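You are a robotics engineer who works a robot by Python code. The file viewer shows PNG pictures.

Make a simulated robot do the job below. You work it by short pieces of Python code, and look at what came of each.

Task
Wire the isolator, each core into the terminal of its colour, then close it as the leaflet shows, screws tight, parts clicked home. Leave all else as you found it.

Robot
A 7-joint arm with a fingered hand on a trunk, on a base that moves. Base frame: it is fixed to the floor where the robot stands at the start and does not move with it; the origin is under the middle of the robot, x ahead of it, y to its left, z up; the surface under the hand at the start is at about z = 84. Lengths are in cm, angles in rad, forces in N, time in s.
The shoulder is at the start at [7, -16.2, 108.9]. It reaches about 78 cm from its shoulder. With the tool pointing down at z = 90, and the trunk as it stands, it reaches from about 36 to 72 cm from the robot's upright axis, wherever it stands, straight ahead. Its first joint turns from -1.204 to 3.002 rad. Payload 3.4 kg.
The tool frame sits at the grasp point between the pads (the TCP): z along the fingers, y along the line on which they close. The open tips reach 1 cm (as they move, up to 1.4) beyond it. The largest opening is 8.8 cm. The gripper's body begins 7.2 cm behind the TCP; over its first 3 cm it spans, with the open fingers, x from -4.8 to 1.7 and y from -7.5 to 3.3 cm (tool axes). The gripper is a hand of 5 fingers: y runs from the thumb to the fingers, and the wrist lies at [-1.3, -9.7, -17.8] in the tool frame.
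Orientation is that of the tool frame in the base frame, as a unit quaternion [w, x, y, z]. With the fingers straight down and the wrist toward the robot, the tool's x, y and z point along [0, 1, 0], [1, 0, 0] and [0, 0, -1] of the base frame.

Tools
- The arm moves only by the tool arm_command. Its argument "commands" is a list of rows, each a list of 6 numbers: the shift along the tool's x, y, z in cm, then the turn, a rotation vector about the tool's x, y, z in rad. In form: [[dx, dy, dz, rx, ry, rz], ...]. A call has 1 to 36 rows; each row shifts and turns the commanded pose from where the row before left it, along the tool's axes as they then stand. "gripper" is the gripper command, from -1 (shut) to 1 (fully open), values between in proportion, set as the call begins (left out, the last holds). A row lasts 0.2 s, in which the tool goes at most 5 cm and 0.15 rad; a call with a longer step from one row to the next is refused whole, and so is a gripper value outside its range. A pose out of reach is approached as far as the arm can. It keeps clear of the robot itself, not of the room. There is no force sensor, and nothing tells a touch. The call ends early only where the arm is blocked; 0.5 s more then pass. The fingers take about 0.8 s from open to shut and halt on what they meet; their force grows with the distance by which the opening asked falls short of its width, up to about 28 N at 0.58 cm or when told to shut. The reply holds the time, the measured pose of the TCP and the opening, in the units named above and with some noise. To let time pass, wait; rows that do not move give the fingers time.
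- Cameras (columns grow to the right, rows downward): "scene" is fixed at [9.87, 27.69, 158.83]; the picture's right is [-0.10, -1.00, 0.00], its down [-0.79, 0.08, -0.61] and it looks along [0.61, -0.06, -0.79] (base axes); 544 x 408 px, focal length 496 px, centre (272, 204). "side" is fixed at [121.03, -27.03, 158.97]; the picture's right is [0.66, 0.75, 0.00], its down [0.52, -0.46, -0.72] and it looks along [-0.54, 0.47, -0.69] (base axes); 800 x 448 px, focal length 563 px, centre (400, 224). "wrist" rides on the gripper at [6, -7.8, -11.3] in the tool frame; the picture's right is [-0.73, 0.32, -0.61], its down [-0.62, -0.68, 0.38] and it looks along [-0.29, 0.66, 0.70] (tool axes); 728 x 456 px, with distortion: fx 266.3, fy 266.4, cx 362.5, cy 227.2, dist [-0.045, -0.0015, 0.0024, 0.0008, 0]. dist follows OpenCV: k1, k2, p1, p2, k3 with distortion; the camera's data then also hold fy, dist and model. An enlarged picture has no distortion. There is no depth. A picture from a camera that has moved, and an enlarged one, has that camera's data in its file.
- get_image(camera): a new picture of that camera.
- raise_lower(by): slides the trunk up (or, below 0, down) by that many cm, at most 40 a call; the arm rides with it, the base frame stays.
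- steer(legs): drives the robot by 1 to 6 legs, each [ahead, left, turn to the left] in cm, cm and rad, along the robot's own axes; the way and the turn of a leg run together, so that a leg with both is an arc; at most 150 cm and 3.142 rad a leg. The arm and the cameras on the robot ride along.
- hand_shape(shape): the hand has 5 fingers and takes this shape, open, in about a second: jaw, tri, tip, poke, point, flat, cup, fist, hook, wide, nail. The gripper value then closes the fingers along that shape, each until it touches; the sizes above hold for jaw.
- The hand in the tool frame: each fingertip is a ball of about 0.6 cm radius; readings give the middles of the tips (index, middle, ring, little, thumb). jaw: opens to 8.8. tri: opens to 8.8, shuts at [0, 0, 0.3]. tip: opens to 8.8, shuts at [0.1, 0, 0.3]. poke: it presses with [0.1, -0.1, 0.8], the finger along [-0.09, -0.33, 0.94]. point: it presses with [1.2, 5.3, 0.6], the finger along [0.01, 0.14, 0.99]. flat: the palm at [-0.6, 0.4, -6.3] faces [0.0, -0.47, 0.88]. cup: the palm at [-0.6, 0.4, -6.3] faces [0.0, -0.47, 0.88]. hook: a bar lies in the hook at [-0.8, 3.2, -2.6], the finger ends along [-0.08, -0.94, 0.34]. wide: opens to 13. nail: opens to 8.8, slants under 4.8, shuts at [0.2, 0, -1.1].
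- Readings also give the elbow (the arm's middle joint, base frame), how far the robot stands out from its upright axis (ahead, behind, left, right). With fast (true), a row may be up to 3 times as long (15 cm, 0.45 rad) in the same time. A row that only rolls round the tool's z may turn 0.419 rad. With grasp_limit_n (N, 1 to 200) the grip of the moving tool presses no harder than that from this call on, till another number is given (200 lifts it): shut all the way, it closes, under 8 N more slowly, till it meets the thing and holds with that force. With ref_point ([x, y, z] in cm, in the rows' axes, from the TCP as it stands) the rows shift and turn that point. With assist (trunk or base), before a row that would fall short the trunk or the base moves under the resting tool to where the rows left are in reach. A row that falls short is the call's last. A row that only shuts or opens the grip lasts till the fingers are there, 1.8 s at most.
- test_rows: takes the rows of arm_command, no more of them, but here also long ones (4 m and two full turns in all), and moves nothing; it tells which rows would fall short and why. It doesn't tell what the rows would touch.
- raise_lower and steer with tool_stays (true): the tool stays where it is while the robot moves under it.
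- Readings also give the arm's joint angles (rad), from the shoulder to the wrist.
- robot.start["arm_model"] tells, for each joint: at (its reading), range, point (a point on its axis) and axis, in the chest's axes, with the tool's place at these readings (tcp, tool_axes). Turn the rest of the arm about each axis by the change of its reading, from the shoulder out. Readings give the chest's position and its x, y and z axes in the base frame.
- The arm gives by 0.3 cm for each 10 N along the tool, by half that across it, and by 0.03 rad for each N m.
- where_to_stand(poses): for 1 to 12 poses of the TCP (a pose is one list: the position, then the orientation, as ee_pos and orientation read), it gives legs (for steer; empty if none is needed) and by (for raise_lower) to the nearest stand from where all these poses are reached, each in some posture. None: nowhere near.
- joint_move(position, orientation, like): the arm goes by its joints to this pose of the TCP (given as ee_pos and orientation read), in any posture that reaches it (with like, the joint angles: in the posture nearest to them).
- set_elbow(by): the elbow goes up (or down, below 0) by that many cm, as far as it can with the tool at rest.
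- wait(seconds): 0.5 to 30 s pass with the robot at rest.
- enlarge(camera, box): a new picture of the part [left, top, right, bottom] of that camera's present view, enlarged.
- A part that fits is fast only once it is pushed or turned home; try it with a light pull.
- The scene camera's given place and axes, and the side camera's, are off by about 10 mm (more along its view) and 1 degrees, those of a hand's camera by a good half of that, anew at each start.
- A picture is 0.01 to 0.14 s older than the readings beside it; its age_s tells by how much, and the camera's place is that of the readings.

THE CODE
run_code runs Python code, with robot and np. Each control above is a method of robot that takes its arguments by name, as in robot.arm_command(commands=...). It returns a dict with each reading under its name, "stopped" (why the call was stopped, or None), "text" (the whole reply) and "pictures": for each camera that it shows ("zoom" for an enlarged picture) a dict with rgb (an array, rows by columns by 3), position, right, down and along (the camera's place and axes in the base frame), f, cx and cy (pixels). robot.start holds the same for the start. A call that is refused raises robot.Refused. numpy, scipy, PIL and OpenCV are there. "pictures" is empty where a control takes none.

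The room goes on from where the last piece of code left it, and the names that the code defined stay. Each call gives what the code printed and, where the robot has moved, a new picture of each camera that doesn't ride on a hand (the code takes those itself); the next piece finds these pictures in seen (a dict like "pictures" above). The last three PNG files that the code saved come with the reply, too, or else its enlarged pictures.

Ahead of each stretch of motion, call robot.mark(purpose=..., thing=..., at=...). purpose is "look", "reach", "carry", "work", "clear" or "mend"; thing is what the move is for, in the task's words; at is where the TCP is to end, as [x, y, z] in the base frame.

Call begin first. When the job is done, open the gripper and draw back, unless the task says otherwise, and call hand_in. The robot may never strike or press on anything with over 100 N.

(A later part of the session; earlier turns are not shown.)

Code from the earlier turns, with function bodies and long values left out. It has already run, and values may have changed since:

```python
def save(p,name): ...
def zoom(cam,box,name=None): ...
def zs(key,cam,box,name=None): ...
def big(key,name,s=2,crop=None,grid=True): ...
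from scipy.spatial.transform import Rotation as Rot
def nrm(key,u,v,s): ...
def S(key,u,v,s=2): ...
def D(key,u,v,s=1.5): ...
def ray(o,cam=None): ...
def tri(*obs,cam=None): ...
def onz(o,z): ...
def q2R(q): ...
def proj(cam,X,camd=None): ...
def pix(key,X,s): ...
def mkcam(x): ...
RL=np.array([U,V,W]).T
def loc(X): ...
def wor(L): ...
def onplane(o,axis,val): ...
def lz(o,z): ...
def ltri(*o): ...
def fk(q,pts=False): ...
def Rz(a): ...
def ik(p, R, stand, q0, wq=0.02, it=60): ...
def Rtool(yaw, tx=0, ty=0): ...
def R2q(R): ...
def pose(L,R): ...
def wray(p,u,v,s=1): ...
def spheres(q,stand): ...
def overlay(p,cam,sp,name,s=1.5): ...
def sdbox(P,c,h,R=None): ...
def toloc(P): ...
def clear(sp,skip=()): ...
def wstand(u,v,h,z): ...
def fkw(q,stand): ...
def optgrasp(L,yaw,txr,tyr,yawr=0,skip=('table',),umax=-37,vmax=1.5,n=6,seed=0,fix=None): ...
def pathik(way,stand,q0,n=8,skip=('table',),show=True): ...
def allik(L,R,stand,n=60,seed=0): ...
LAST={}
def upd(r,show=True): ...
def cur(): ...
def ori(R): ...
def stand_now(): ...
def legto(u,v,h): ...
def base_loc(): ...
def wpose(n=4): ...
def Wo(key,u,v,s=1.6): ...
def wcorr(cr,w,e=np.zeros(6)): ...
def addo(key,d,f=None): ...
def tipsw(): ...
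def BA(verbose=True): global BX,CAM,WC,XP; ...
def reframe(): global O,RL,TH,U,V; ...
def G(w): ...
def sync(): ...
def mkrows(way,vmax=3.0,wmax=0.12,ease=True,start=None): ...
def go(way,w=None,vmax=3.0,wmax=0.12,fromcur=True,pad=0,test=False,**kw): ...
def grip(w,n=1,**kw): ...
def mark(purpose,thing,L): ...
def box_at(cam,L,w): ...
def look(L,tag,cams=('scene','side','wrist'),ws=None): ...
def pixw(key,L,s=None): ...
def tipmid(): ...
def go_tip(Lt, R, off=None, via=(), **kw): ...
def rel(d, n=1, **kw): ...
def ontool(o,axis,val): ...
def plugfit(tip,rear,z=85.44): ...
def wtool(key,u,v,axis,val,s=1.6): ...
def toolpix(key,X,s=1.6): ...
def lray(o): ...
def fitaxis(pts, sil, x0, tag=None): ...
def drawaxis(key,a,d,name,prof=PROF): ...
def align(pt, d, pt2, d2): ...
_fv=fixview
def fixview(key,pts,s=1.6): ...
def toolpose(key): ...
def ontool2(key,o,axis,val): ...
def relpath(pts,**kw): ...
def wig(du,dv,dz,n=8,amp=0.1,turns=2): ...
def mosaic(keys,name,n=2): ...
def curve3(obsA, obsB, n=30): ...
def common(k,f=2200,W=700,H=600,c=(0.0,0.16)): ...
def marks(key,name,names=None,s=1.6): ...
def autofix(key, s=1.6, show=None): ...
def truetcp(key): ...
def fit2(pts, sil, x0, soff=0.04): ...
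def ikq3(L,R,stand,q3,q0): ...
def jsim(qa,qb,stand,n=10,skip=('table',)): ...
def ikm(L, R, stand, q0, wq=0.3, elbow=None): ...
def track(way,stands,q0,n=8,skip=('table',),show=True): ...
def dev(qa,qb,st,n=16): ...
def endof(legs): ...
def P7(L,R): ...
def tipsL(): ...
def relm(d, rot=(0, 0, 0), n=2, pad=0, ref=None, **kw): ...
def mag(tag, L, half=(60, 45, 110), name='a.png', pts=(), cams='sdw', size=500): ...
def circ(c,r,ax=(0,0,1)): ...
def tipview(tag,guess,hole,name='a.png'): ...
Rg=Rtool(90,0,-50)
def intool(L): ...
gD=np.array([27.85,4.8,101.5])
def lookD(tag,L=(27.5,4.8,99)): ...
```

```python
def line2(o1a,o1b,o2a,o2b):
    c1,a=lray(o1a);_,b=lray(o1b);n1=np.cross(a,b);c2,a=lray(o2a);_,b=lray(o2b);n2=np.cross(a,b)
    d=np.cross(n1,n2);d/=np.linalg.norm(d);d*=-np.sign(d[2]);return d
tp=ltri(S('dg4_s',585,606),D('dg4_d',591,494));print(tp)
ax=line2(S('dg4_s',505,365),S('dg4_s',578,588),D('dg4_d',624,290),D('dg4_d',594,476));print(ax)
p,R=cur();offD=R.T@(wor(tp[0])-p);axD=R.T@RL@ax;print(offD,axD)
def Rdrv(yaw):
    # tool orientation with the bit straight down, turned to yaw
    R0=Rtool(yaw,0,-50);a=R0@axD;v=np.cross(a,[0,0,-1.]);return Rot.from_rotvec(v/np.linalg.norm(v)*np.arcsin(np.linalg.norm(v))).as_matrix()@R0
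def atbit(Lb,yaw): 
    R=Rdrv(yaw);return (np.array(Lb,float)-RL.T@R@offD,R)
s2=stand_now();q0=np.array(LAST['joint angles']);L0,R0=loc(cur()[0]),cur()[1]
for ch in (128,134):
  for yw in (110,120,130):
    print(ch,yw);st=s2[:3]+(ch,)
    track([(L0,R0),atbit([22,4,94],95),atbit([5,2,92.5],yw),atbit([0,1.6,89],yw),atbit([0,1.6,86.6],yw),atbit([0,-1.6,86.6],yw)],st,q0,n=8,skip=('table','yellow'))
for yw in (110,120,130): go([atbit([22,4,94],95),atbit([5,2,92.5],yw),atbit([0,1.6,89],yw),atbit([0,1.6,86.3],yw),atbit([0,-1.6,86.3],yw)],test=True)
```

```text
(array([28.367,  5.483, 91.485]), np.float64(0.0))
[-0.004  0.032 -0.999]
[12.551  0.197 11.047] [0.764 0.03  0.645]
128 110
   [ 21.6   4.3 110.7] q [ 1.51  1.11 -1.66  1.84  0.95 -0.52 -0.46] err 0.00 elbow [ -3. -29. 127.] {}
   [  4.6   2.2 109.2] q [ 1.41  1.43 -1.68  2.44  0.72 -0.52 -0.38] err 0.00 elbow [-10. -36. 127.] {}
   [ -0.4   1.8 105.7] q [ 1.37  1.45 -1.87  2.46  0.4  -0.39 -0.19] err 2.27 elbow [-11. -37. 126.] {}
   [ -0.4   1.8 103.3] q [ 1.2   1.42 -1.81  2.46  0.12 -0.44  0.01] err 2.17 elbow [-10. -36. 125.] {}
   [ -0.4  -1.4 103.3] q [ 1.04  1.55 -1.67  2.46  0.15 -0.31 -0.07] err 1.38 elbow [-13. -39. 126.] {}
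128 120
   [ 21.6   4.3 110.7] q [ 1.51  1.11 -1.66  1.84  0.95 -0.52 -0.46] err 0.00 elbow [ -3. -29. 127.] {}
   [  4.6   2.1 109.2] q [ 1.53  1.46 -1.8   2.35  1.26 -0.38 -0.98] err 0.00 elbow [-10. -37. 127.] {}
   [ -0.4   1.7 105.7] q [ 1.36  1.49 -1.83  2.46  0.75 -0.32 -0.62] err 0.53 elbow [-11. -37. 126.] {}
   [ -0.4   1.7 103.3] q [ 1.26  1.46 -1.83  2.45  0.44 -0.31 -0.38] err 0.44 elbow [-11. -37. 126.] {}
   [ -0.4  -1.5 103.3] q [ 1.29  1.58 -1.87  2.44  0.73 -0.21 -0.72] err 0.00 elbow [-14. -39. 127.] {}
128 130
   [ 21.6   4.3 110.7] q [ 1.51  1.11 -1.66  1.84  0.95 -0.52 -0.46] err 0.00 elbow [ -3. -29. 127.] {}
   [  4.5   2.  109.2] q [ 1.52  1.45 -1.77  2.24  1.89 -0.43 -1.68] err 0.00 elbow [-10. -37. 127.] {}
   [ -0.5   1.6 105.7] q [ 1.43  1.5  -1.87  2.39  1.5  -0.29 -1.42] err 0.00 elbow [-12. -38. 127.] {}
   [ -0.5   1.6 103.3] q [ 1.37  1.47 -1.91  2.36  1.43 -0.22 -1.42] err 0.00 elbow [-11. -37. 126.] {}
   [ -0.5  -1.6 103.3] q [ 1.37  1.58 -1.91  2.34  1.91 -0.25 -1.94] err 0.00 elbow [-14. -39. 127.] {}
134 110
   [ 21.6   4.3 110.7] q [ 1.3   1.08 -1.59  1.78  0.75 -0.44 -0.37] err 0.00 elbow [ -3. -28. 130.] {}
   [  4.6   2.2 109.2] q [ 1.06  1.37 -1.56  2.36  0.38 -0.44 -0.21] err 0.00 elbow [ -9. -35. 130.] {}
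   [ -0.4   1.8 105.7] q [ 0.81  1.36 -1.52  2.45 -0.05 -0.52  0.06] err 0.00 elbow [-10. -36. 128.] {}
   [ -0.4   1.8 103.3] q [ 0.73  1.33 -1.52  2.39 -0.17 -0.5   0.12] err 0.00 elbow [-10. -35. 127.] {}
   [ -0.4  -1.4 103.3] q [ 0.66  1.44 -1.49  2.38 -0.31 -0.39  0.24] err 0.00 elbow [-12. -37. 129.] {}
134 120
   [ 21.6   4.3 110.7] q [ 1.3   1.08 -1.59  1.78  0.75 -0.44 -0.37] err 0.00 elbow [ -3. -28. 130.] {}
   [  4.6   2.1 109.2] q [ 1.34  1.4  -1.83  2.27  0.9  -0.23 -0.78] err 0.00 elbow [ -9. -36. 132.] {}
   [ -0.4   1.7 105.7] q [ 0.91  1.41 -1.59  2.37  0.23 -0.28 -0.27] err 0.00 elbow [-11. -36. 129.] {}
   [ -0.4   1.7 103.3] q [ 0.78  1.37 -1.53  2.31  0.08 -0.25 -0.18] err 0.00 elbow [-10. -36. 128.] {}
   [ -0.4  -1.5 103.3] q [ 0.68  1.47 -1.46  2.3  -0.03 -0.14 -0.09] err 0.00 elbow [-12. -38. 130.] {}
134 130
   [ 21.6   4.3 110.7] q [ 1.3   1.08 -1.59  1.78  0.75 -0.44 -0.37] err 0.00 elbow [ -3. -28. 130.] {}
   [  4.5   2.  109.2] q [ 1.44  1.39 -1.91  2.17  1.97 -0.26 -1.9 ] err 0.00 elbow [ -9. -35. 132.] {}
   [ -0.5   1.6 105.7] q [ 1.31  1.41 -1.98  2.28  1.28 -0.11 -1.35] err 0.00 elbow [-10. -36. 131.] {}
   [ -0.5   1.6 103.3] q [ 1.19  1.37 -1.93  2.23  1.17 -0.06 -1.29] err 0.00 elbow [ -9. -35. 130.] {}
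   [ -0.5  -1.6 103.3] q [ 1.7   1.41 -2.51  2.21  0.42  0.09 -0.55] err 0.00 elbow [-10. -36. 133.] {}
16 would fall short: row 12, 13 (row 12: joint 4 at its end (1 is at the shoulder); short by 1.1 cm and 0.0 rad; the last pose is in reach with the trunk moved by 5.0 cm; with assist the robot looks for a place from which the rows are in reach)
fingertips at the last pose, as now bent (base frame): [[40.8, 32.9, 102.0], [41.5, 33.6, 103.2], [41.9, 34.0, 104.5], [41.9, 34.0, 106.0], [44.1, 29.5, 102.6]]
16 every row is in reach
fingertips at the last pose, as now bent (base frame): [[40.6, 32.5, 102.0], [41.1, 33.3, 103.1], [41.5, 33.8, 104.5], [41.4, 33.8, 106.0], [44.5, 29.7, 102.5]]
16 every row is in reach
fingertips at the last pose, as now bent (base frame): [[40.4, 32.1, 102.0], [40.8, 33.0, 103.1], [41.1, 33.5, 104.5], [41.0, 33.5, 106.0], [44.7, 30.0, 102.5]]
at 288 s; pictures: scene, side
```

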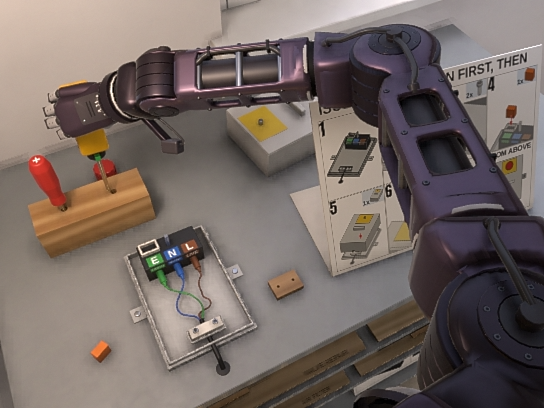

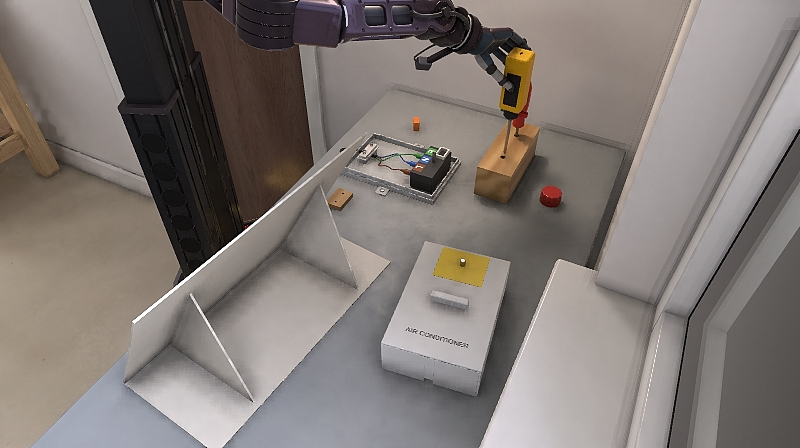

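```python
for stl in ((-50,0,25),(-50,-2,20),(-49,-3,15)):
  for yw in (105,115):
    print(stl,yw);st=wstand(stl[0]+0.35,stl[1],stl[2],128)
    a0=atbit([21,4,93],90)
    q=ikm(a0[0],a0[1],st,q0)[0]
    track([a0,atbit([5,2,92.5],yw),atbit([0,1.6,89],yw),atbit([0,1.6,86.6],yw),atbit([0,-1.6,86.6],yw),atbit([20,4,94],95),atbit([28.35,4.76,92],90),atbit([28.35,4.76,84.7],90)],st,q,n=6,skip=('table','yellow'))
```

```text
(-50, 0, 25) 105
   [  4.6   2.2 109.2] q [ 1.47  1.33 -1.69  2.17  0.91 -0.46 -0.51] err 0.00 elbow [-15. -34. 127.] {}
   [ -0.4   1.8 105.7] q [ 1.26  1.37 -1.65  2.33  0.48 -0.5  -0.19] err 0.00 elbow [-16. -35. 125.] {}
   [ -0.4   1.8 103.3] q [ 1.17  1.35 -1.65  2.29  0.34 -0.47 -0.1 ] err 0.00 elbow [-16. -35. 124.] {}
   [ -0.4  -1.4 103.3] q [ 1.18  1.46 -1.68  2.29  0.38 -0.36 -0.17] err 0.00 elbow [-19. -37. 126.] {}
   [ 19.6   4.3 110.7] q [ 1.6   1.   -1.78  1.55  1.32 -0.39 -0.8 ] err 0.00 elbow [ -9. -26. 128.] {}
   [ 28.    5.1 108.7] q [ 1.47  0.75 -1.64  1.    1.74 -0.41 -1.31] err 0.00 elbow [ -6. -18. 125.] {}
   [ 28.    5.1 101.4] q [ 1.28  0.68 -1.52  0.86  1.85 -0.34 -1.55] err 0.00 elbow [ -7. -17. 121.] {'red': 3.1}
(-50, 0, 25) 115
   [  4.6   2.1 109.2] q [ 1.57  1.34 -1.8   2.08  1.5  -0.36 -1.18] err 0.00 elbow [-15. -34. 127.] {}
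   [ -0.4   1.7 105.7] q [ 1.4   1.4  -1.78  2.25  0.97 -0.31 -0.74] err 0.00 elbow [-17. -36. 126.] {}
   [ -0.4   1.7 103.3] q [ 1.3   1.38 -1.76  2.21  0.82 -0.26 -0.64] err 0.00 elbow [-17. -35. 125.] {}
   [ -0.4  -1.5 103.3] q [ 1.41  1.47 -1.89  2.2   1.16 -0.19 -1.01] err 0.00 elbow [-19. -37. 126.] {}
   [ 19.6   4.3 110.7] q [ 1.57  1.   -1.73  1.55  1.31 -0.41 -0.82] err 0.00 elbow [ -9. -26. 128.] {}
   [ 28.    5.1 108.7] q [ 1.45  0.75 -1.6   1.    1.71 -0.43 -1.31] err 0.00 elbow [ -7. -19. 125.] {}
   [ 28.    5.1 101.4] q [ 1.27  0.68 -1.5   0.86  1.83 -0.35 -1.54] err 0.00 elbow [ -7. -17. 121.] {'red': 3.1}
(-50, -2, 20) 105
   [  4.6   2.2 109.2] q [ 1.45  1.13 -1.66  2.11  0.86 -0.51 -0.45] err 0.00 elbow [-14. -35. 126.] {}
   [ -0.4   1.8 105.7] q [ 1.25  1.17 -1.6   2.28  0.52 -0.58 -0.22] err 0.00 elbow [-15. -36. 123.] {}
   [ -0.4   1.8 103.3] q [ 1.17  1.16 -1.59  2.24  0.42 -0.55 -0.18] err 0.00 elbow [-15. -36. 122.] {}
   [ -0.4  -1.4 103.3] q [ 1.18  1.27 -1.62  2.25  0.46 -0.45 -0.23] err 0.00 elbow [-18. -38. 123.] {}
   [ 19.6   4.3 110.7] q [ 1.58  0.81 -1.76  1.46  1.31 -0.4  -0.78] err 0.00 elbow [ -9. -26. 128.] {}
   [ 28.    5.1 108.7] q [ 1.45  0.54 -1.58  0.85  1.75 -0.45 -1.37] err 0.00 elbow [ -7. -18. 125.] {}
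   [ 28.    5.1 101.4] q [ 1.27  0.45 -1.44  0.67  1.86 -0.4  -1.65] err 0.00 elbow [ -8. -16. 120.] {'red': 3.1}
(-50, -2, 20) 115
   [  4.6   2.1 109.2] q [ 1.58  1.14 -1.82  2.02  1.38 -0.35 -1.02] err 0.00 elbow [-14. -35. 128.] {}
   [ -0.4   1.7 105.7] q [ 1.36  1.21 -1.71  2.2   0.9  -0.37 -0.65] err 0.00 elbow [-16. -36. 125.] {}
   [ -0.4   1.7 103.3] q [ 1.27  1.19 -1.69  2.16  0.8  -0.34 -0.6 ] err 0.00 elbow [-16. -36. 124.] {}
   [ -0.4  -1.5 103.3] q [ 1.36  1.28 -1.81  2.17  0.96 -0.25 -0.78] err 0.00 elbow [-17. -38. 125.] {}
   [ 19.6   4.3 110.7] q [ 1.56  0.82 -1.73  1.46  1.3  -0.42 -0.79] err 0.00 elbow [ -9. -26. 128.] {}
   [ 28.    5.1 108.7] q [ 1.44  0.54 -1.55  0.85  1.73 -0.46 -1.37] err 0.00 elbow [ -7. -18. 125.] {}
   [ 28.    5.1 101.4] q [ 1.27  0.45 -1.43  0.67  1.84 -0.4  -1.65] err 0.00 elbow [ -8. -16. 120.] {'red': 3.1}
(-49, -3, 15) 105
   [  4.6   2.2 109.2] q [ 1.44  0.98 -1.64  2.09  0.82 -0.55 -0.4 ] err 0.00 elbow [-13. -35. 125.] {}
   [ -0.4   1.8 105.7] q [ 1.25  1.02 -1.58  2.26  0.53 -0.64 -0.22] err 0.00 elbow [-14. -36. 122.] {}
   [ -0.4   1.8 103.3] q [ 1.17  1.01 -1.58  2.22  0.44 -0.61 -0.2 ] err 0.00 elbow [-15. -36. 121.] {}
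   [ -0.4  -1.4 103.3] q [ 1.19  1.12 -1.61  2.24  0.47 -0.52 -0.25] err 0.00 elbow [-17. -38. 122.] {}
   [ 19.6   4.3 110.7] q [ 1.57  0.67 -1.75  1.42  1.27 -0.42 -0.73] err 0.00 elbow [ -8. -26. 128.] {}
   [ 28.    5.1 108.7] q [ 1.44  0.39 -1.56  0.78  1.72 -0.47 -1.37] err 0.00 elbow [ -7. -18. 124.] {}
   [ 28.    5.1 101.4] q [ 1.28  0.29 -1.42  0.58  1.83 -0.42 -1.68] err 0.00 elbow [ -8. -15. 120.] {'red': 3.1}
(-49, -3, 15) 115
   [  4.6   2.1 109.2] q [ 1.59  0.99 -1.82  2.01  1.28 -0.35 -0.89] err 0.00 elbow [-13. -35. 128.] {}
   [ -0.4   1.7 105.7] q [ 1.35  1.06 -1.68  2.18  0.85 -0.43 -0.59] err 0.00 elbow [-15. -37. 124.] {}
   [ -0.4   1.7 103.3] q [ 1.27  1.04 -1.67  2.15  0.76 -0.4  -0.57] err 0.00 elbow [-15. -37. 123.] {}
   [ -0.4  -1.5 103.3] q [ 1.34  1.14 -1.77  2.16  0.87 -0.31 -0.68] err 0.00 elbow [-16. -39. 124.] {}
   [ 19.6   4.3 110.7] q [ 1.56  0.67 -1.72  1.42  1.26 -0.43 -0.75] err 0.00 elbow [ -8. -26. 127.] {}
   [ 28.    5.1 108.7] q [ 1.44  0.39 -1.54  0.78  1.7  -0.47 -1.37] err 0.00 elbow [ -7. -18. 124.] {}
   [ 28.    5.1 101.4] q [ 1.28  0.29 -1.41  0.58  1.82 -0.42 -1.68] err 0.00 elbow [ -8. -15. 120.] {'red': 3.1}
at 288 s; pictures: none, as the robot has not moved
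```

```python
relpath([[0,0,0.8],[0,0,1.8],[0,0,2.4]])
r=upd(robot.steer(legs=[[-8,0,0]]));print(base_loc())
way=[atbit([7,1.8,93],108),atbit([0,1.6,88.7],113)+(1.5,)]
track([(loc(cur()[0]),cur()[1])]+[w[:2] for w in way],stand_now(),np.array(LAST['joint angles']),skip=('table','yellow'))
go(way,vmax=2.8,pad=2)
look([0,1.6,88.3],'b1a',ws={'wrist':122})
```

```text
t 288.9 stop None L [ 27.974   5.227 110.593] ori [ 89.6  -0.1 -49.8] grip 2.81 q [ 1.51  0.97 -1.67  1.55  1.04 -0.45 -0.52] elb [ -1. -25. 127.]
t 290.6 stop None L [ 20.93    1.785 110.513] ori [ 89.7   0.1 -49.8] grip 2.72 q [ 1.52  0.96 -1.67  1.55  1.04 -0.46 -0.52] elb [ -8. -28. 127.]
(array([-49.254,  -3.203]), np.float64(24.82714430112593))
   [  6.6   2.  109.7] q [ 1.49  1.22 -1.71  2.08  0.98 -0.44 -0.58] err 0.00 elbow [-12. -35. 127.] {}
   [ -0.4   1.7 105.4] q [ 1.27  1.28 -1.66  2.27  0.61 -0.43 -0.37] err 0.00 elbow [-14. -37. 125.] {}
t 294.1 stop None L [ -0.634   1.722 105.373] ori [112.9   1.4 -49.8] grip 2.77 q [ 1.25  1.29 -1.63  2.28  0.63 -0.44 -0.38] elb [-14. -37. 125.]
at 294 s; pictures: scene, side, a.png, b.png, c.png
```

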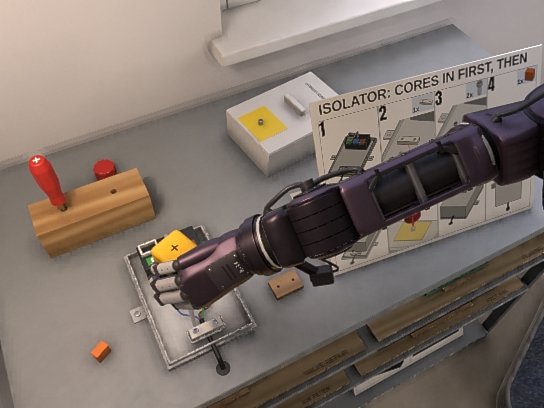

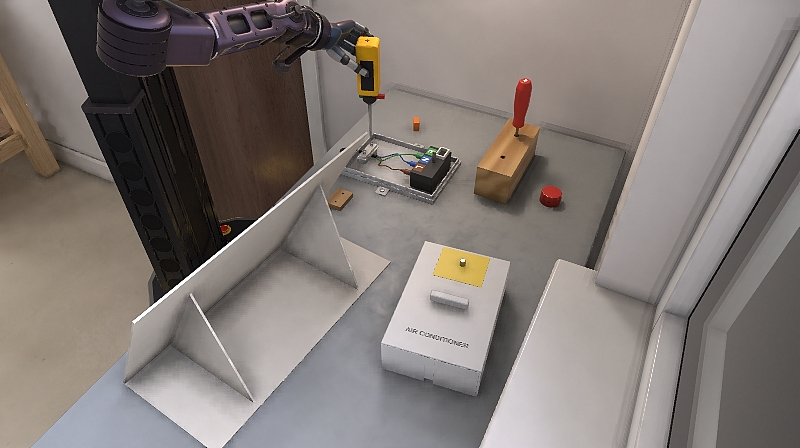

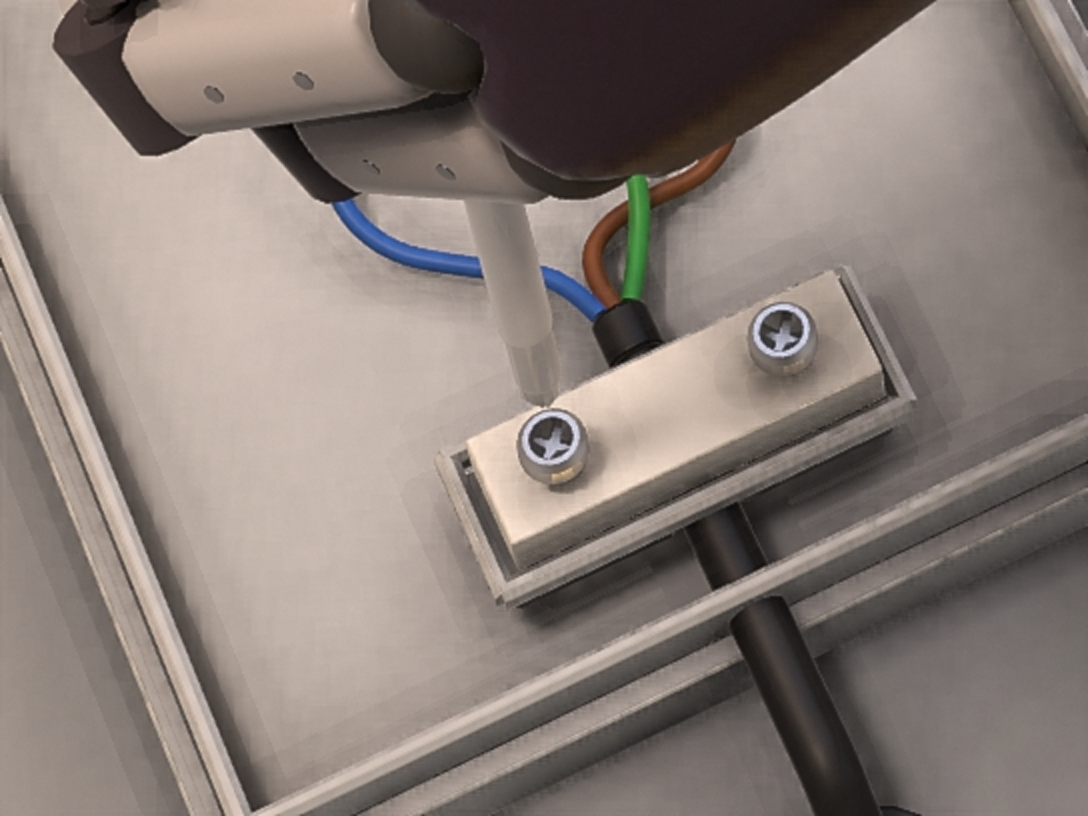

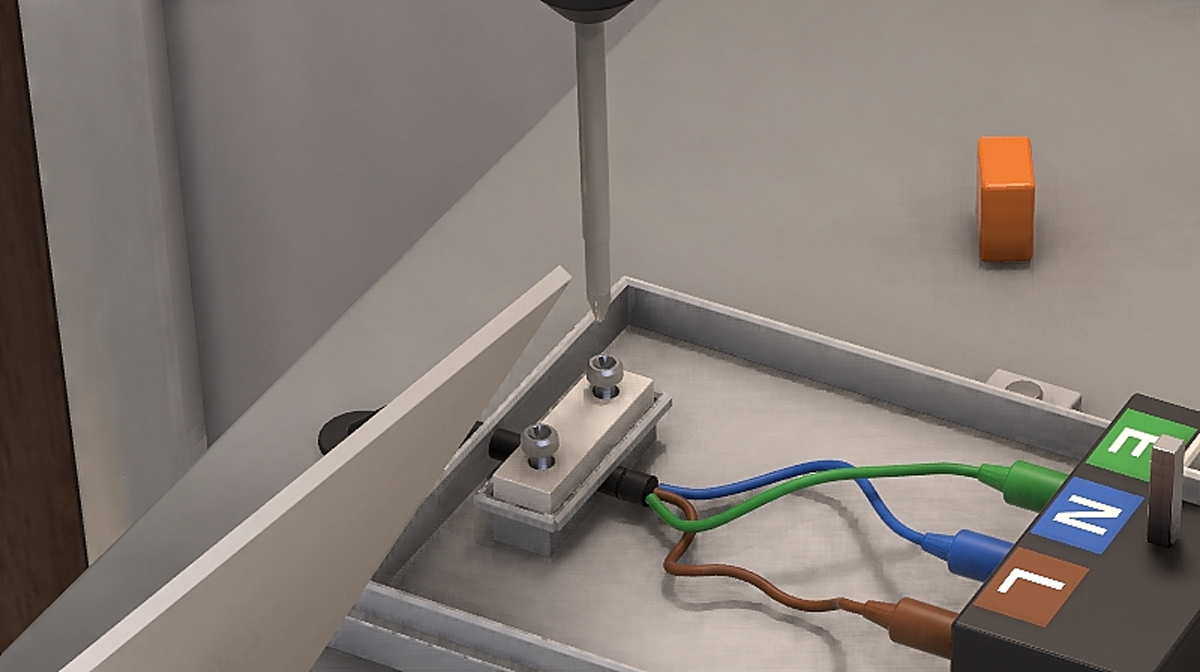

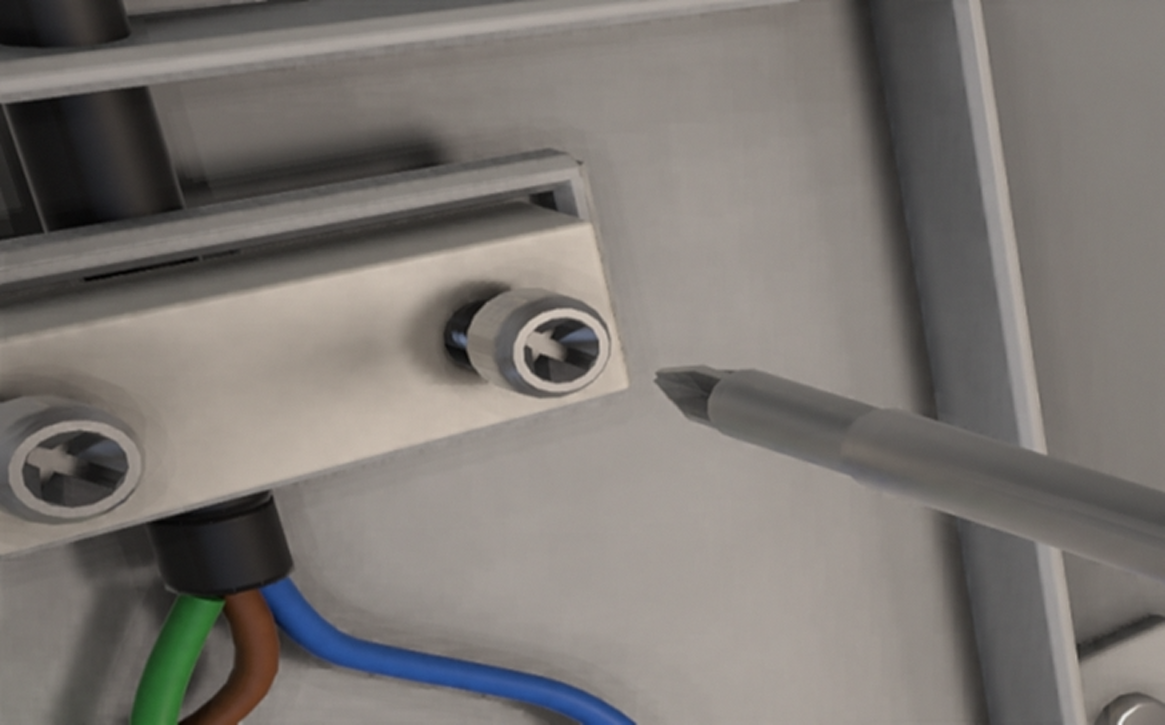

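```python
a=ltri(S('b1a_s',552,439),D('b1a_d',604,363));b=ltri(S('b1a_s',783,333),D('b1a_d',539,433));print(a,b)
XP['sL']=wor([0.01,1.585,87.61]);XP['sR']=wor([0.01,-1.605,87.61])
_fv('b1a_w',{'sL':(561,349),'sR':(75,467)},1.6)
tp=ltri(D('b1a_d',599,320),Wo('b1a_w',662,376));print(tp,ltri(S('b1a_s',543,402),D('b1a_d',599,320),Wo('b1a_w',662,376)),pixw('b1a_s',tp[0]))
print(line2(S('b1a_s',495,205),S('b1a_s',530,340),D('b1a_d',590,25),D('b1a_d',597,290)),line2(Wo('b1a_w',1160,533),Wo('b1a_w',740,401),D('b1a_d',590,25),D('b1a_d',597,290)))
```

```text
(array([-0.01 ,  1.587, 87.572]), np.float64(0.002)) (array([-0.022, -1.607, 87.563]), np.float64(0.01))
view fix [ 0.087 -0.048  0.011] res [-0.3 -0.1  0.1  0.7]
(array([-0.073,  1.547, 88.843]), np.float64(0.01)) (array([-0.069,  1.572, 88.826]), np.float64(0.023)) [546. 401.]
[-0.008 -0.003 -1.   ] [-0.002 -0.014 -1.   ]
at 294 s; pictures: none, as the robot has not moved
```

```python
mark('work','screw',loc(cur()[0])+[0,0,-2.1])
relm([0.07,0.03,-1.15],n=3,pad=1)
look([0,1.6,88.3],'b1b',ws={'wrist':122})
```

```text
t 295.0 stop None L [ -0.511   1.812 104.483] ori [112.9   1.4 -49.8] grip 2.77 q [ 1.21  1.27 -1.62  2.26  0.58 -0.42 -0.36] elb [-14. -36. 124.]
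at 295 s; pictures: scene, side, a.png, b.png, c.png
```

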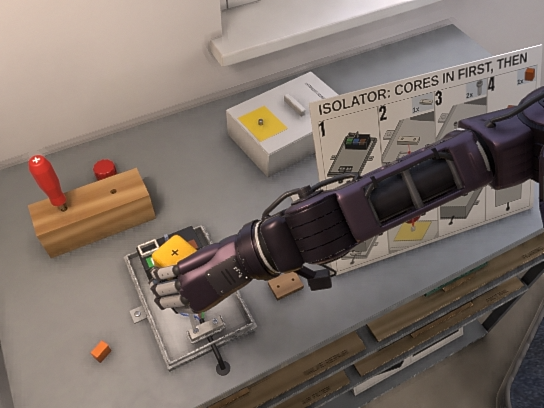

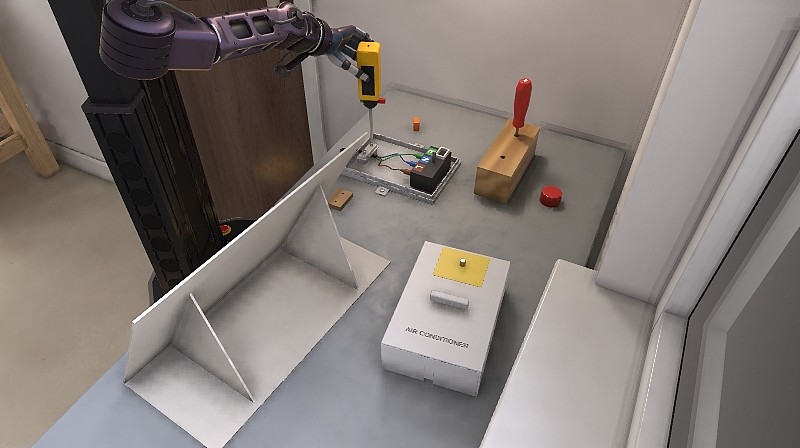

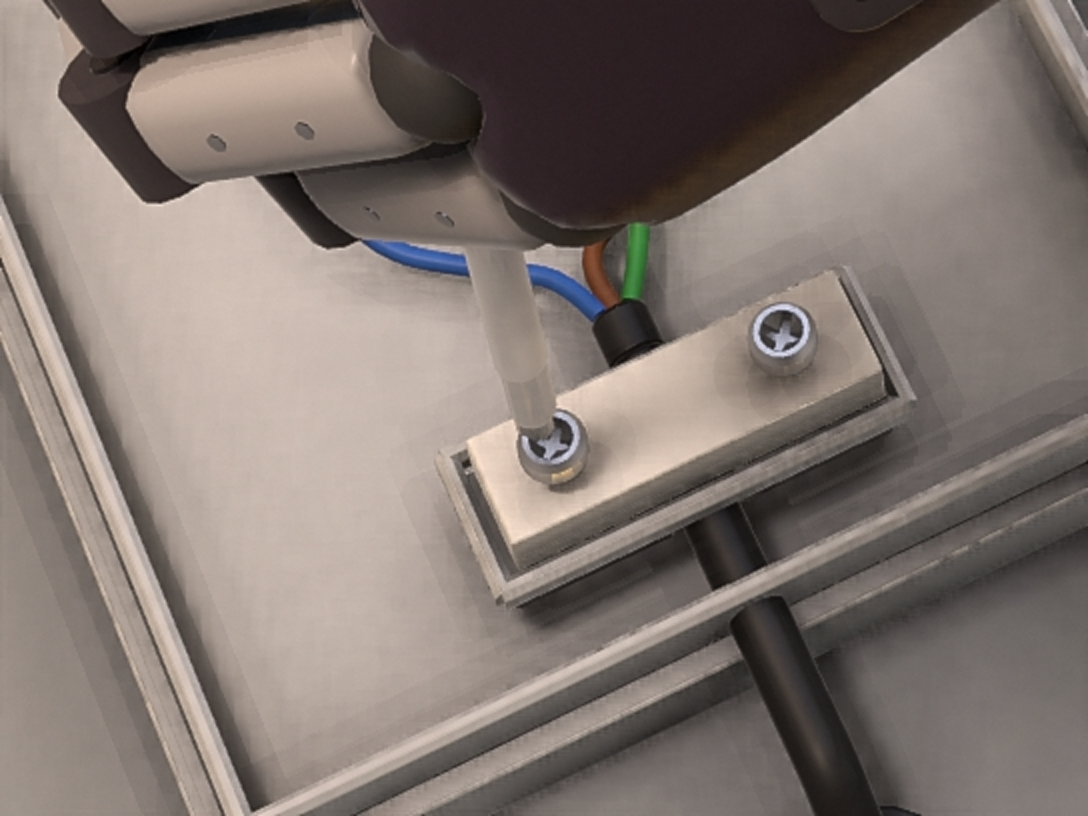

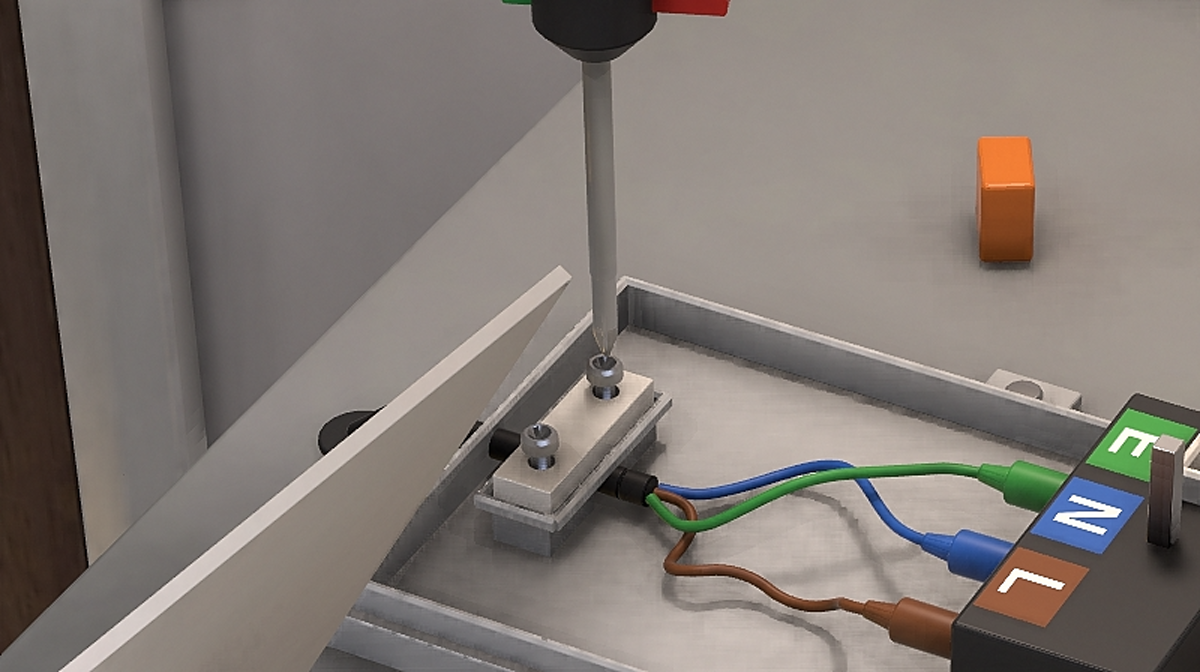

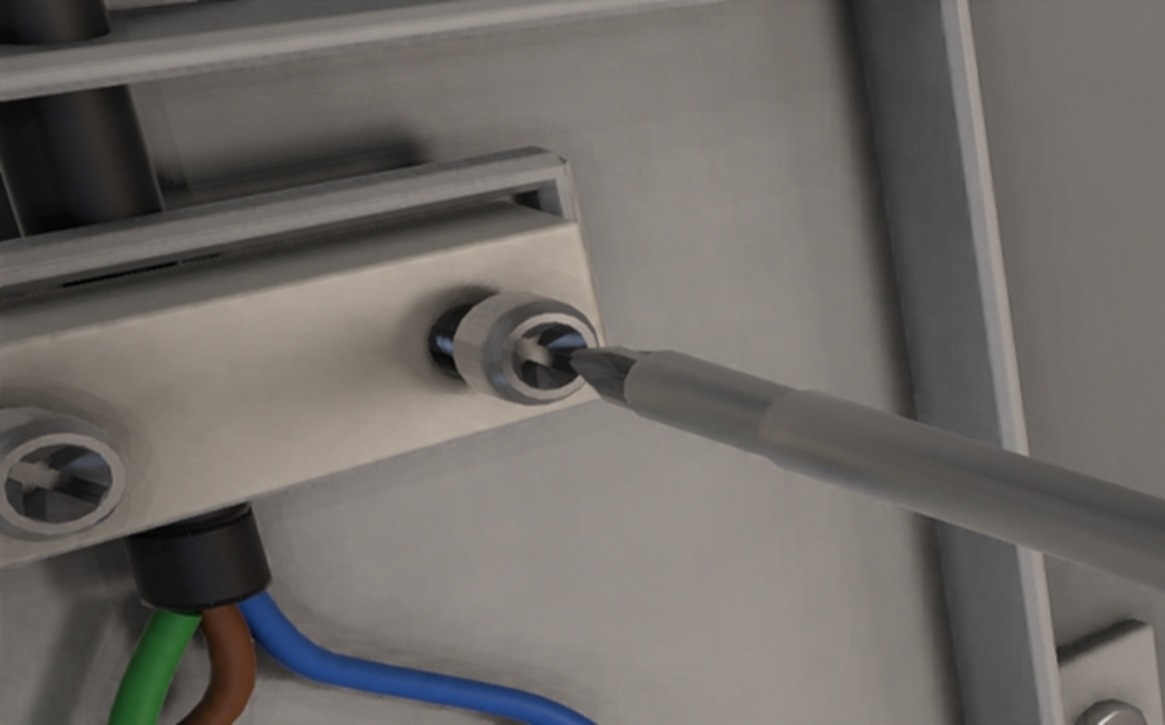

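```python
_fv('b1b_w',{'sL':(549,356),'sR':(58,484)},1.6)
tp=ltri(S('b1b_s',541,432),D('b1b_d',605,355),Wo('b1b_w',577,358));print(tp)
e=np.array([0.0,1.587,87.6])-tp[0];print(e)
relpath([[e[0],e[1],e[2]*0.5],[e[0],e[1],e[2]-0.2],[e[0],e[1],e[2]-0.5],[e[0],e[1],e[2]-0.5]])
look([0,1.6,88.3],'b1c',ws={'wrist':122});print(LAST['fingertips'])
```

```text
view fix [0.031 0.031 0.015] res [-0.5 -0.   0.6  0.1]
(array([ 0.015,  1.675, 87.785]), np.float64(0.038))
[-0.015 -0.088 -0.185]
t 295.9 stop None L [ -0.611   1.724 103.993] ori [112.9   1.4 -50.1] grip 2.65 q [ 1.18  1.27 -1.61  2.25  0.54 -0.41 -0.34] elb [-14. -36. 124.]
[[0.54, 2.05, 0.4], [-0.88, 2.15, 0.3], [-2.17, 2.12, 0.07], [-3.44, 2.13, -1.05], [0.01, -2.71, 0.32]]
at 299 s; pictures: scene, side, a.png, b.png, c.png
```

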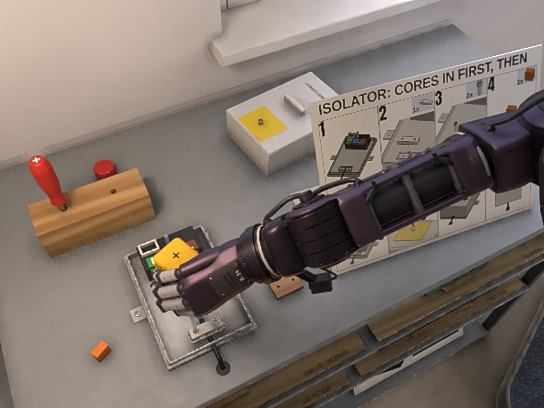

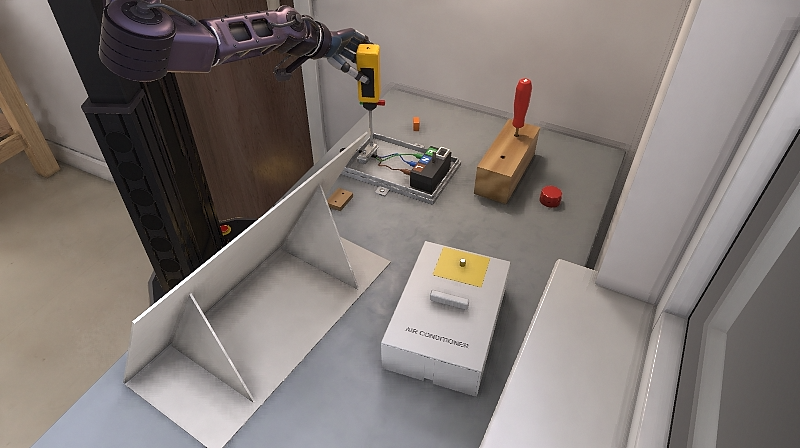

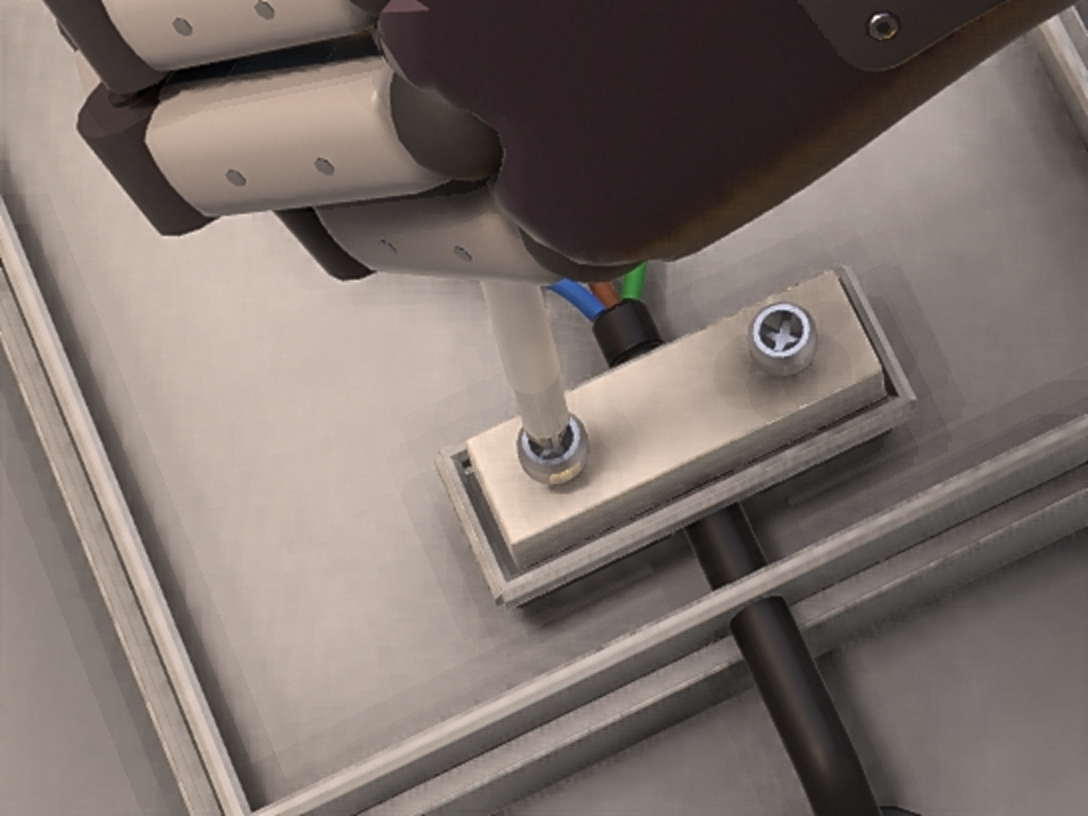

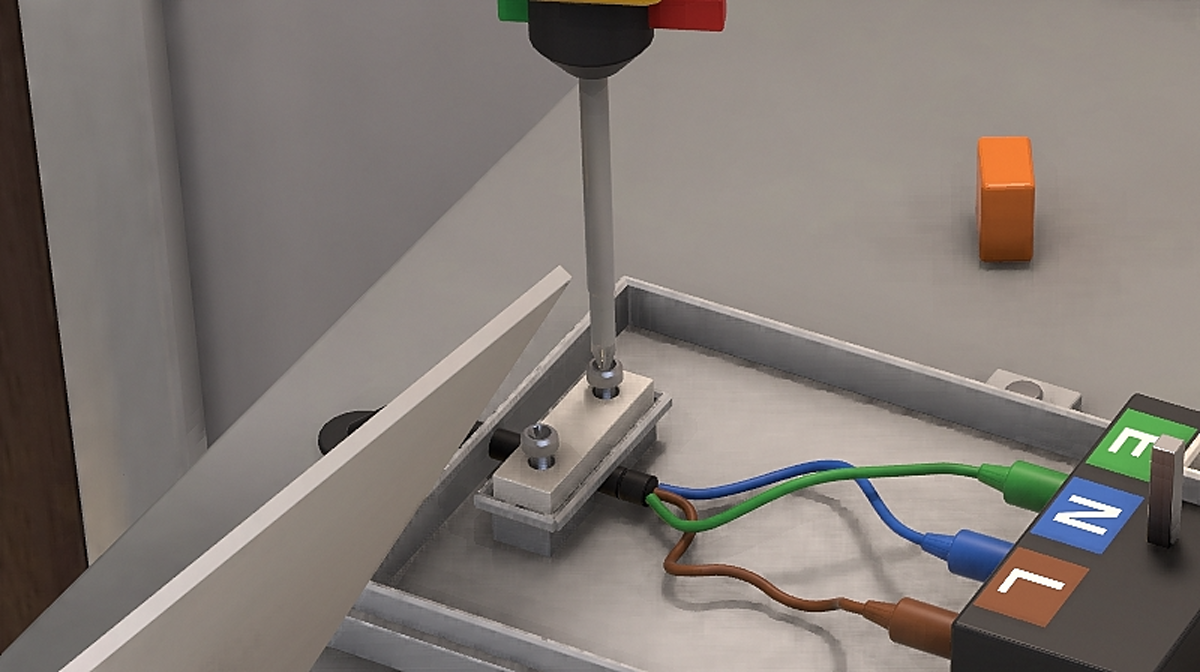

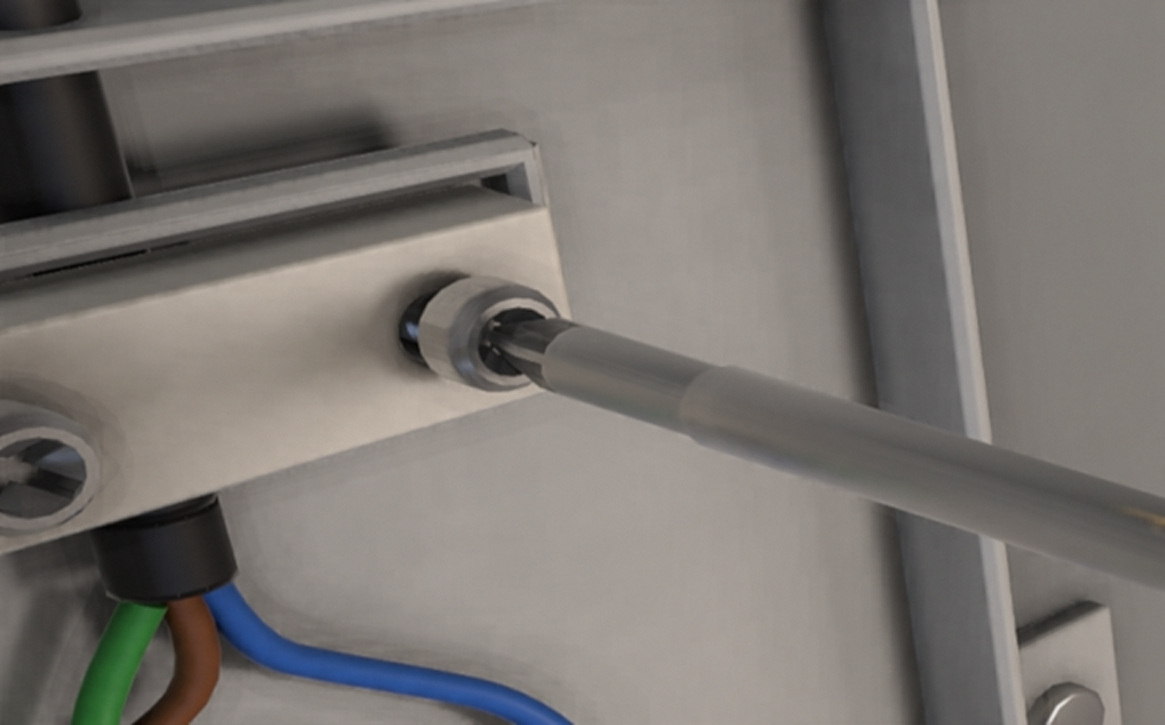

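```python
def headview(tag,v,zu,name='a.png'):
    g=np.array([0.005,v,zu])
    mag(tag,g,pts=[(circ(g,0.46),(255,0,255)),(circ(g+[0,0,0.39],0.36),(255,0,0))],half=(60,40,130),name=name)
look([0,1.6,88.3],'b1d',ws={'wrist':122})
headview('b1b',1.587,87.2,'a.png');headview('b1c',1.587,87.2,'b.png');headview('b1d',1.587,87.2,'c.png')
```

```text
at 304 s; pictures: a.png, b.png, c.png
```

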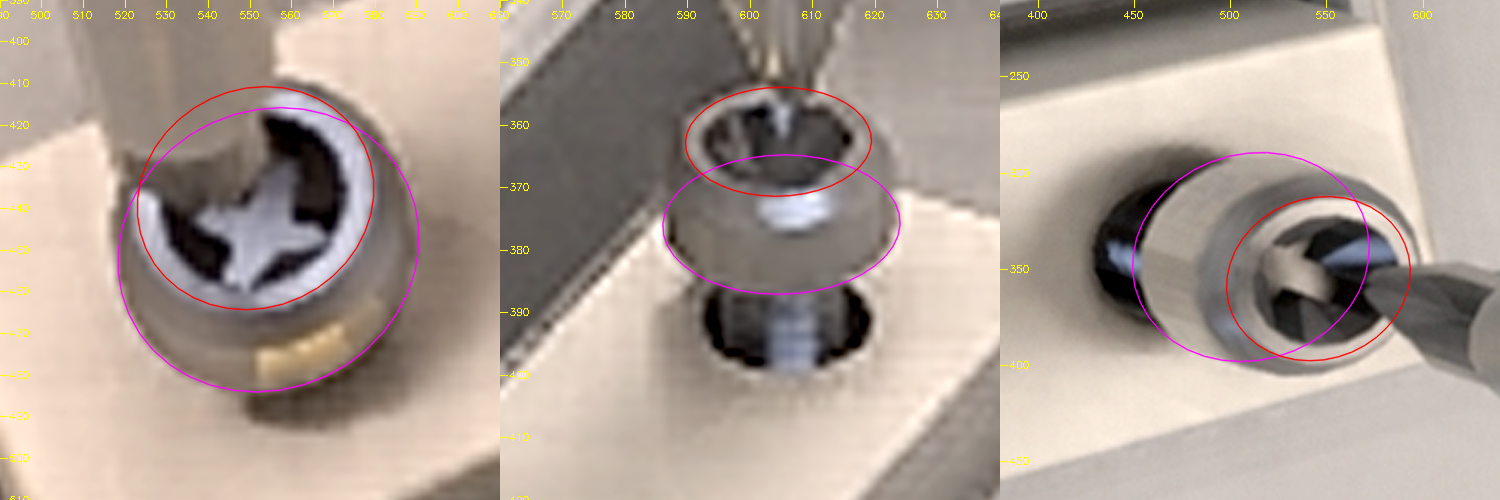

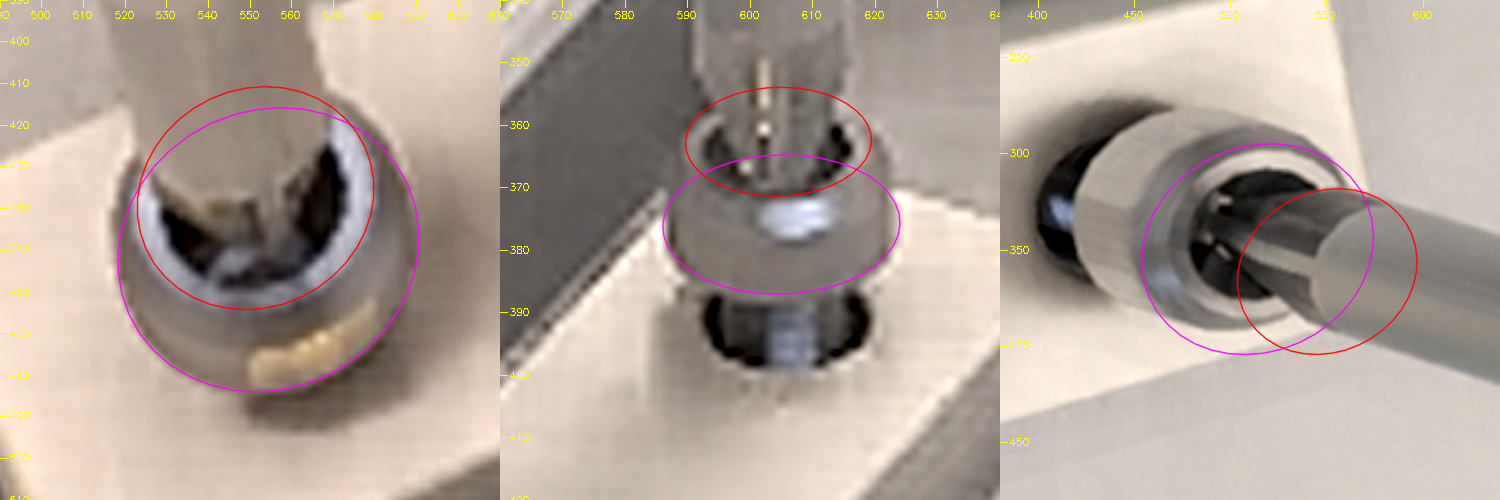

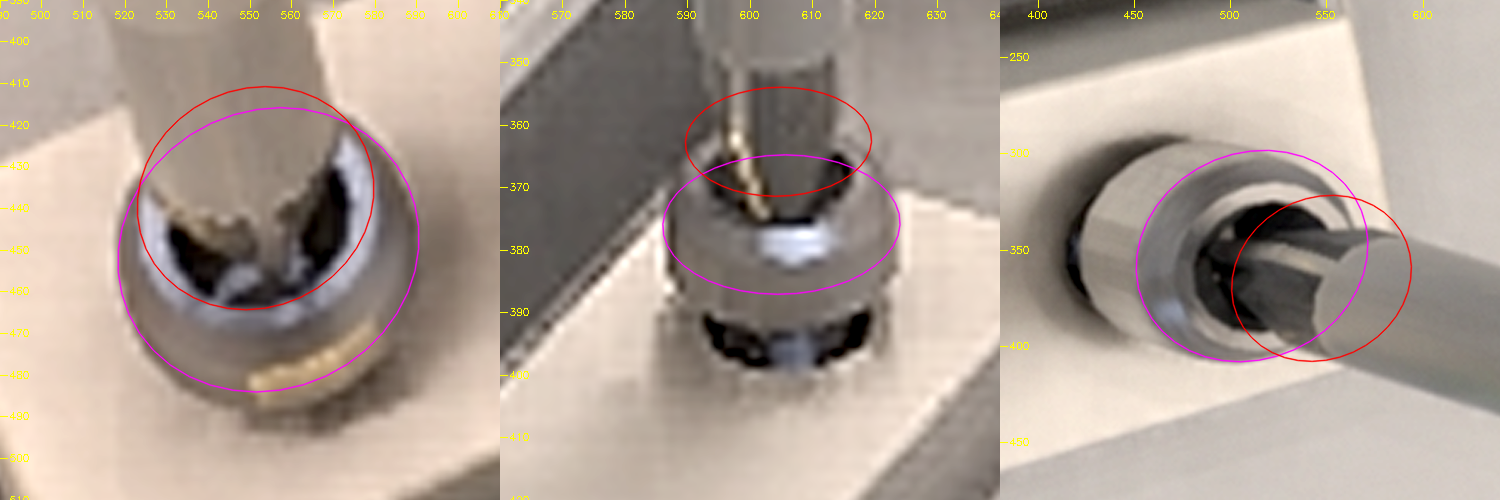

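```python
relpath([[0,0,-0.12],[0,0,-0.22],[0,0,-0.3],[0,0,-0.38],[0,0,-0.45],[0,0,-0.52]]+[[0,0,-0.52]]*5)
look([0,1.6,88.3],'b1e',ws={'wrist':122});print(LAST['fingertips'])
headview('b1e',1.587,86.79,'d.png')
```

```text
t 308.9 stop None L [ -0.619   1.652 103.543] ori [113.    1.4 -50.1] grip 2.65 q [ 1.16  1.27 -1.61  2.25  0.52 -0.4  -0.33] elb [-14. -36. 124.]
[[0.51, 2.13, 0.31], [-0.88, 2.15, 0.3], [-2.33, 2.24, -0.07], [-3.51, 2.14, -1.05], [0.01, -2.71, 0.32]]
at 311 s; pictures: scene, side, b.png, c.png, d.png
```

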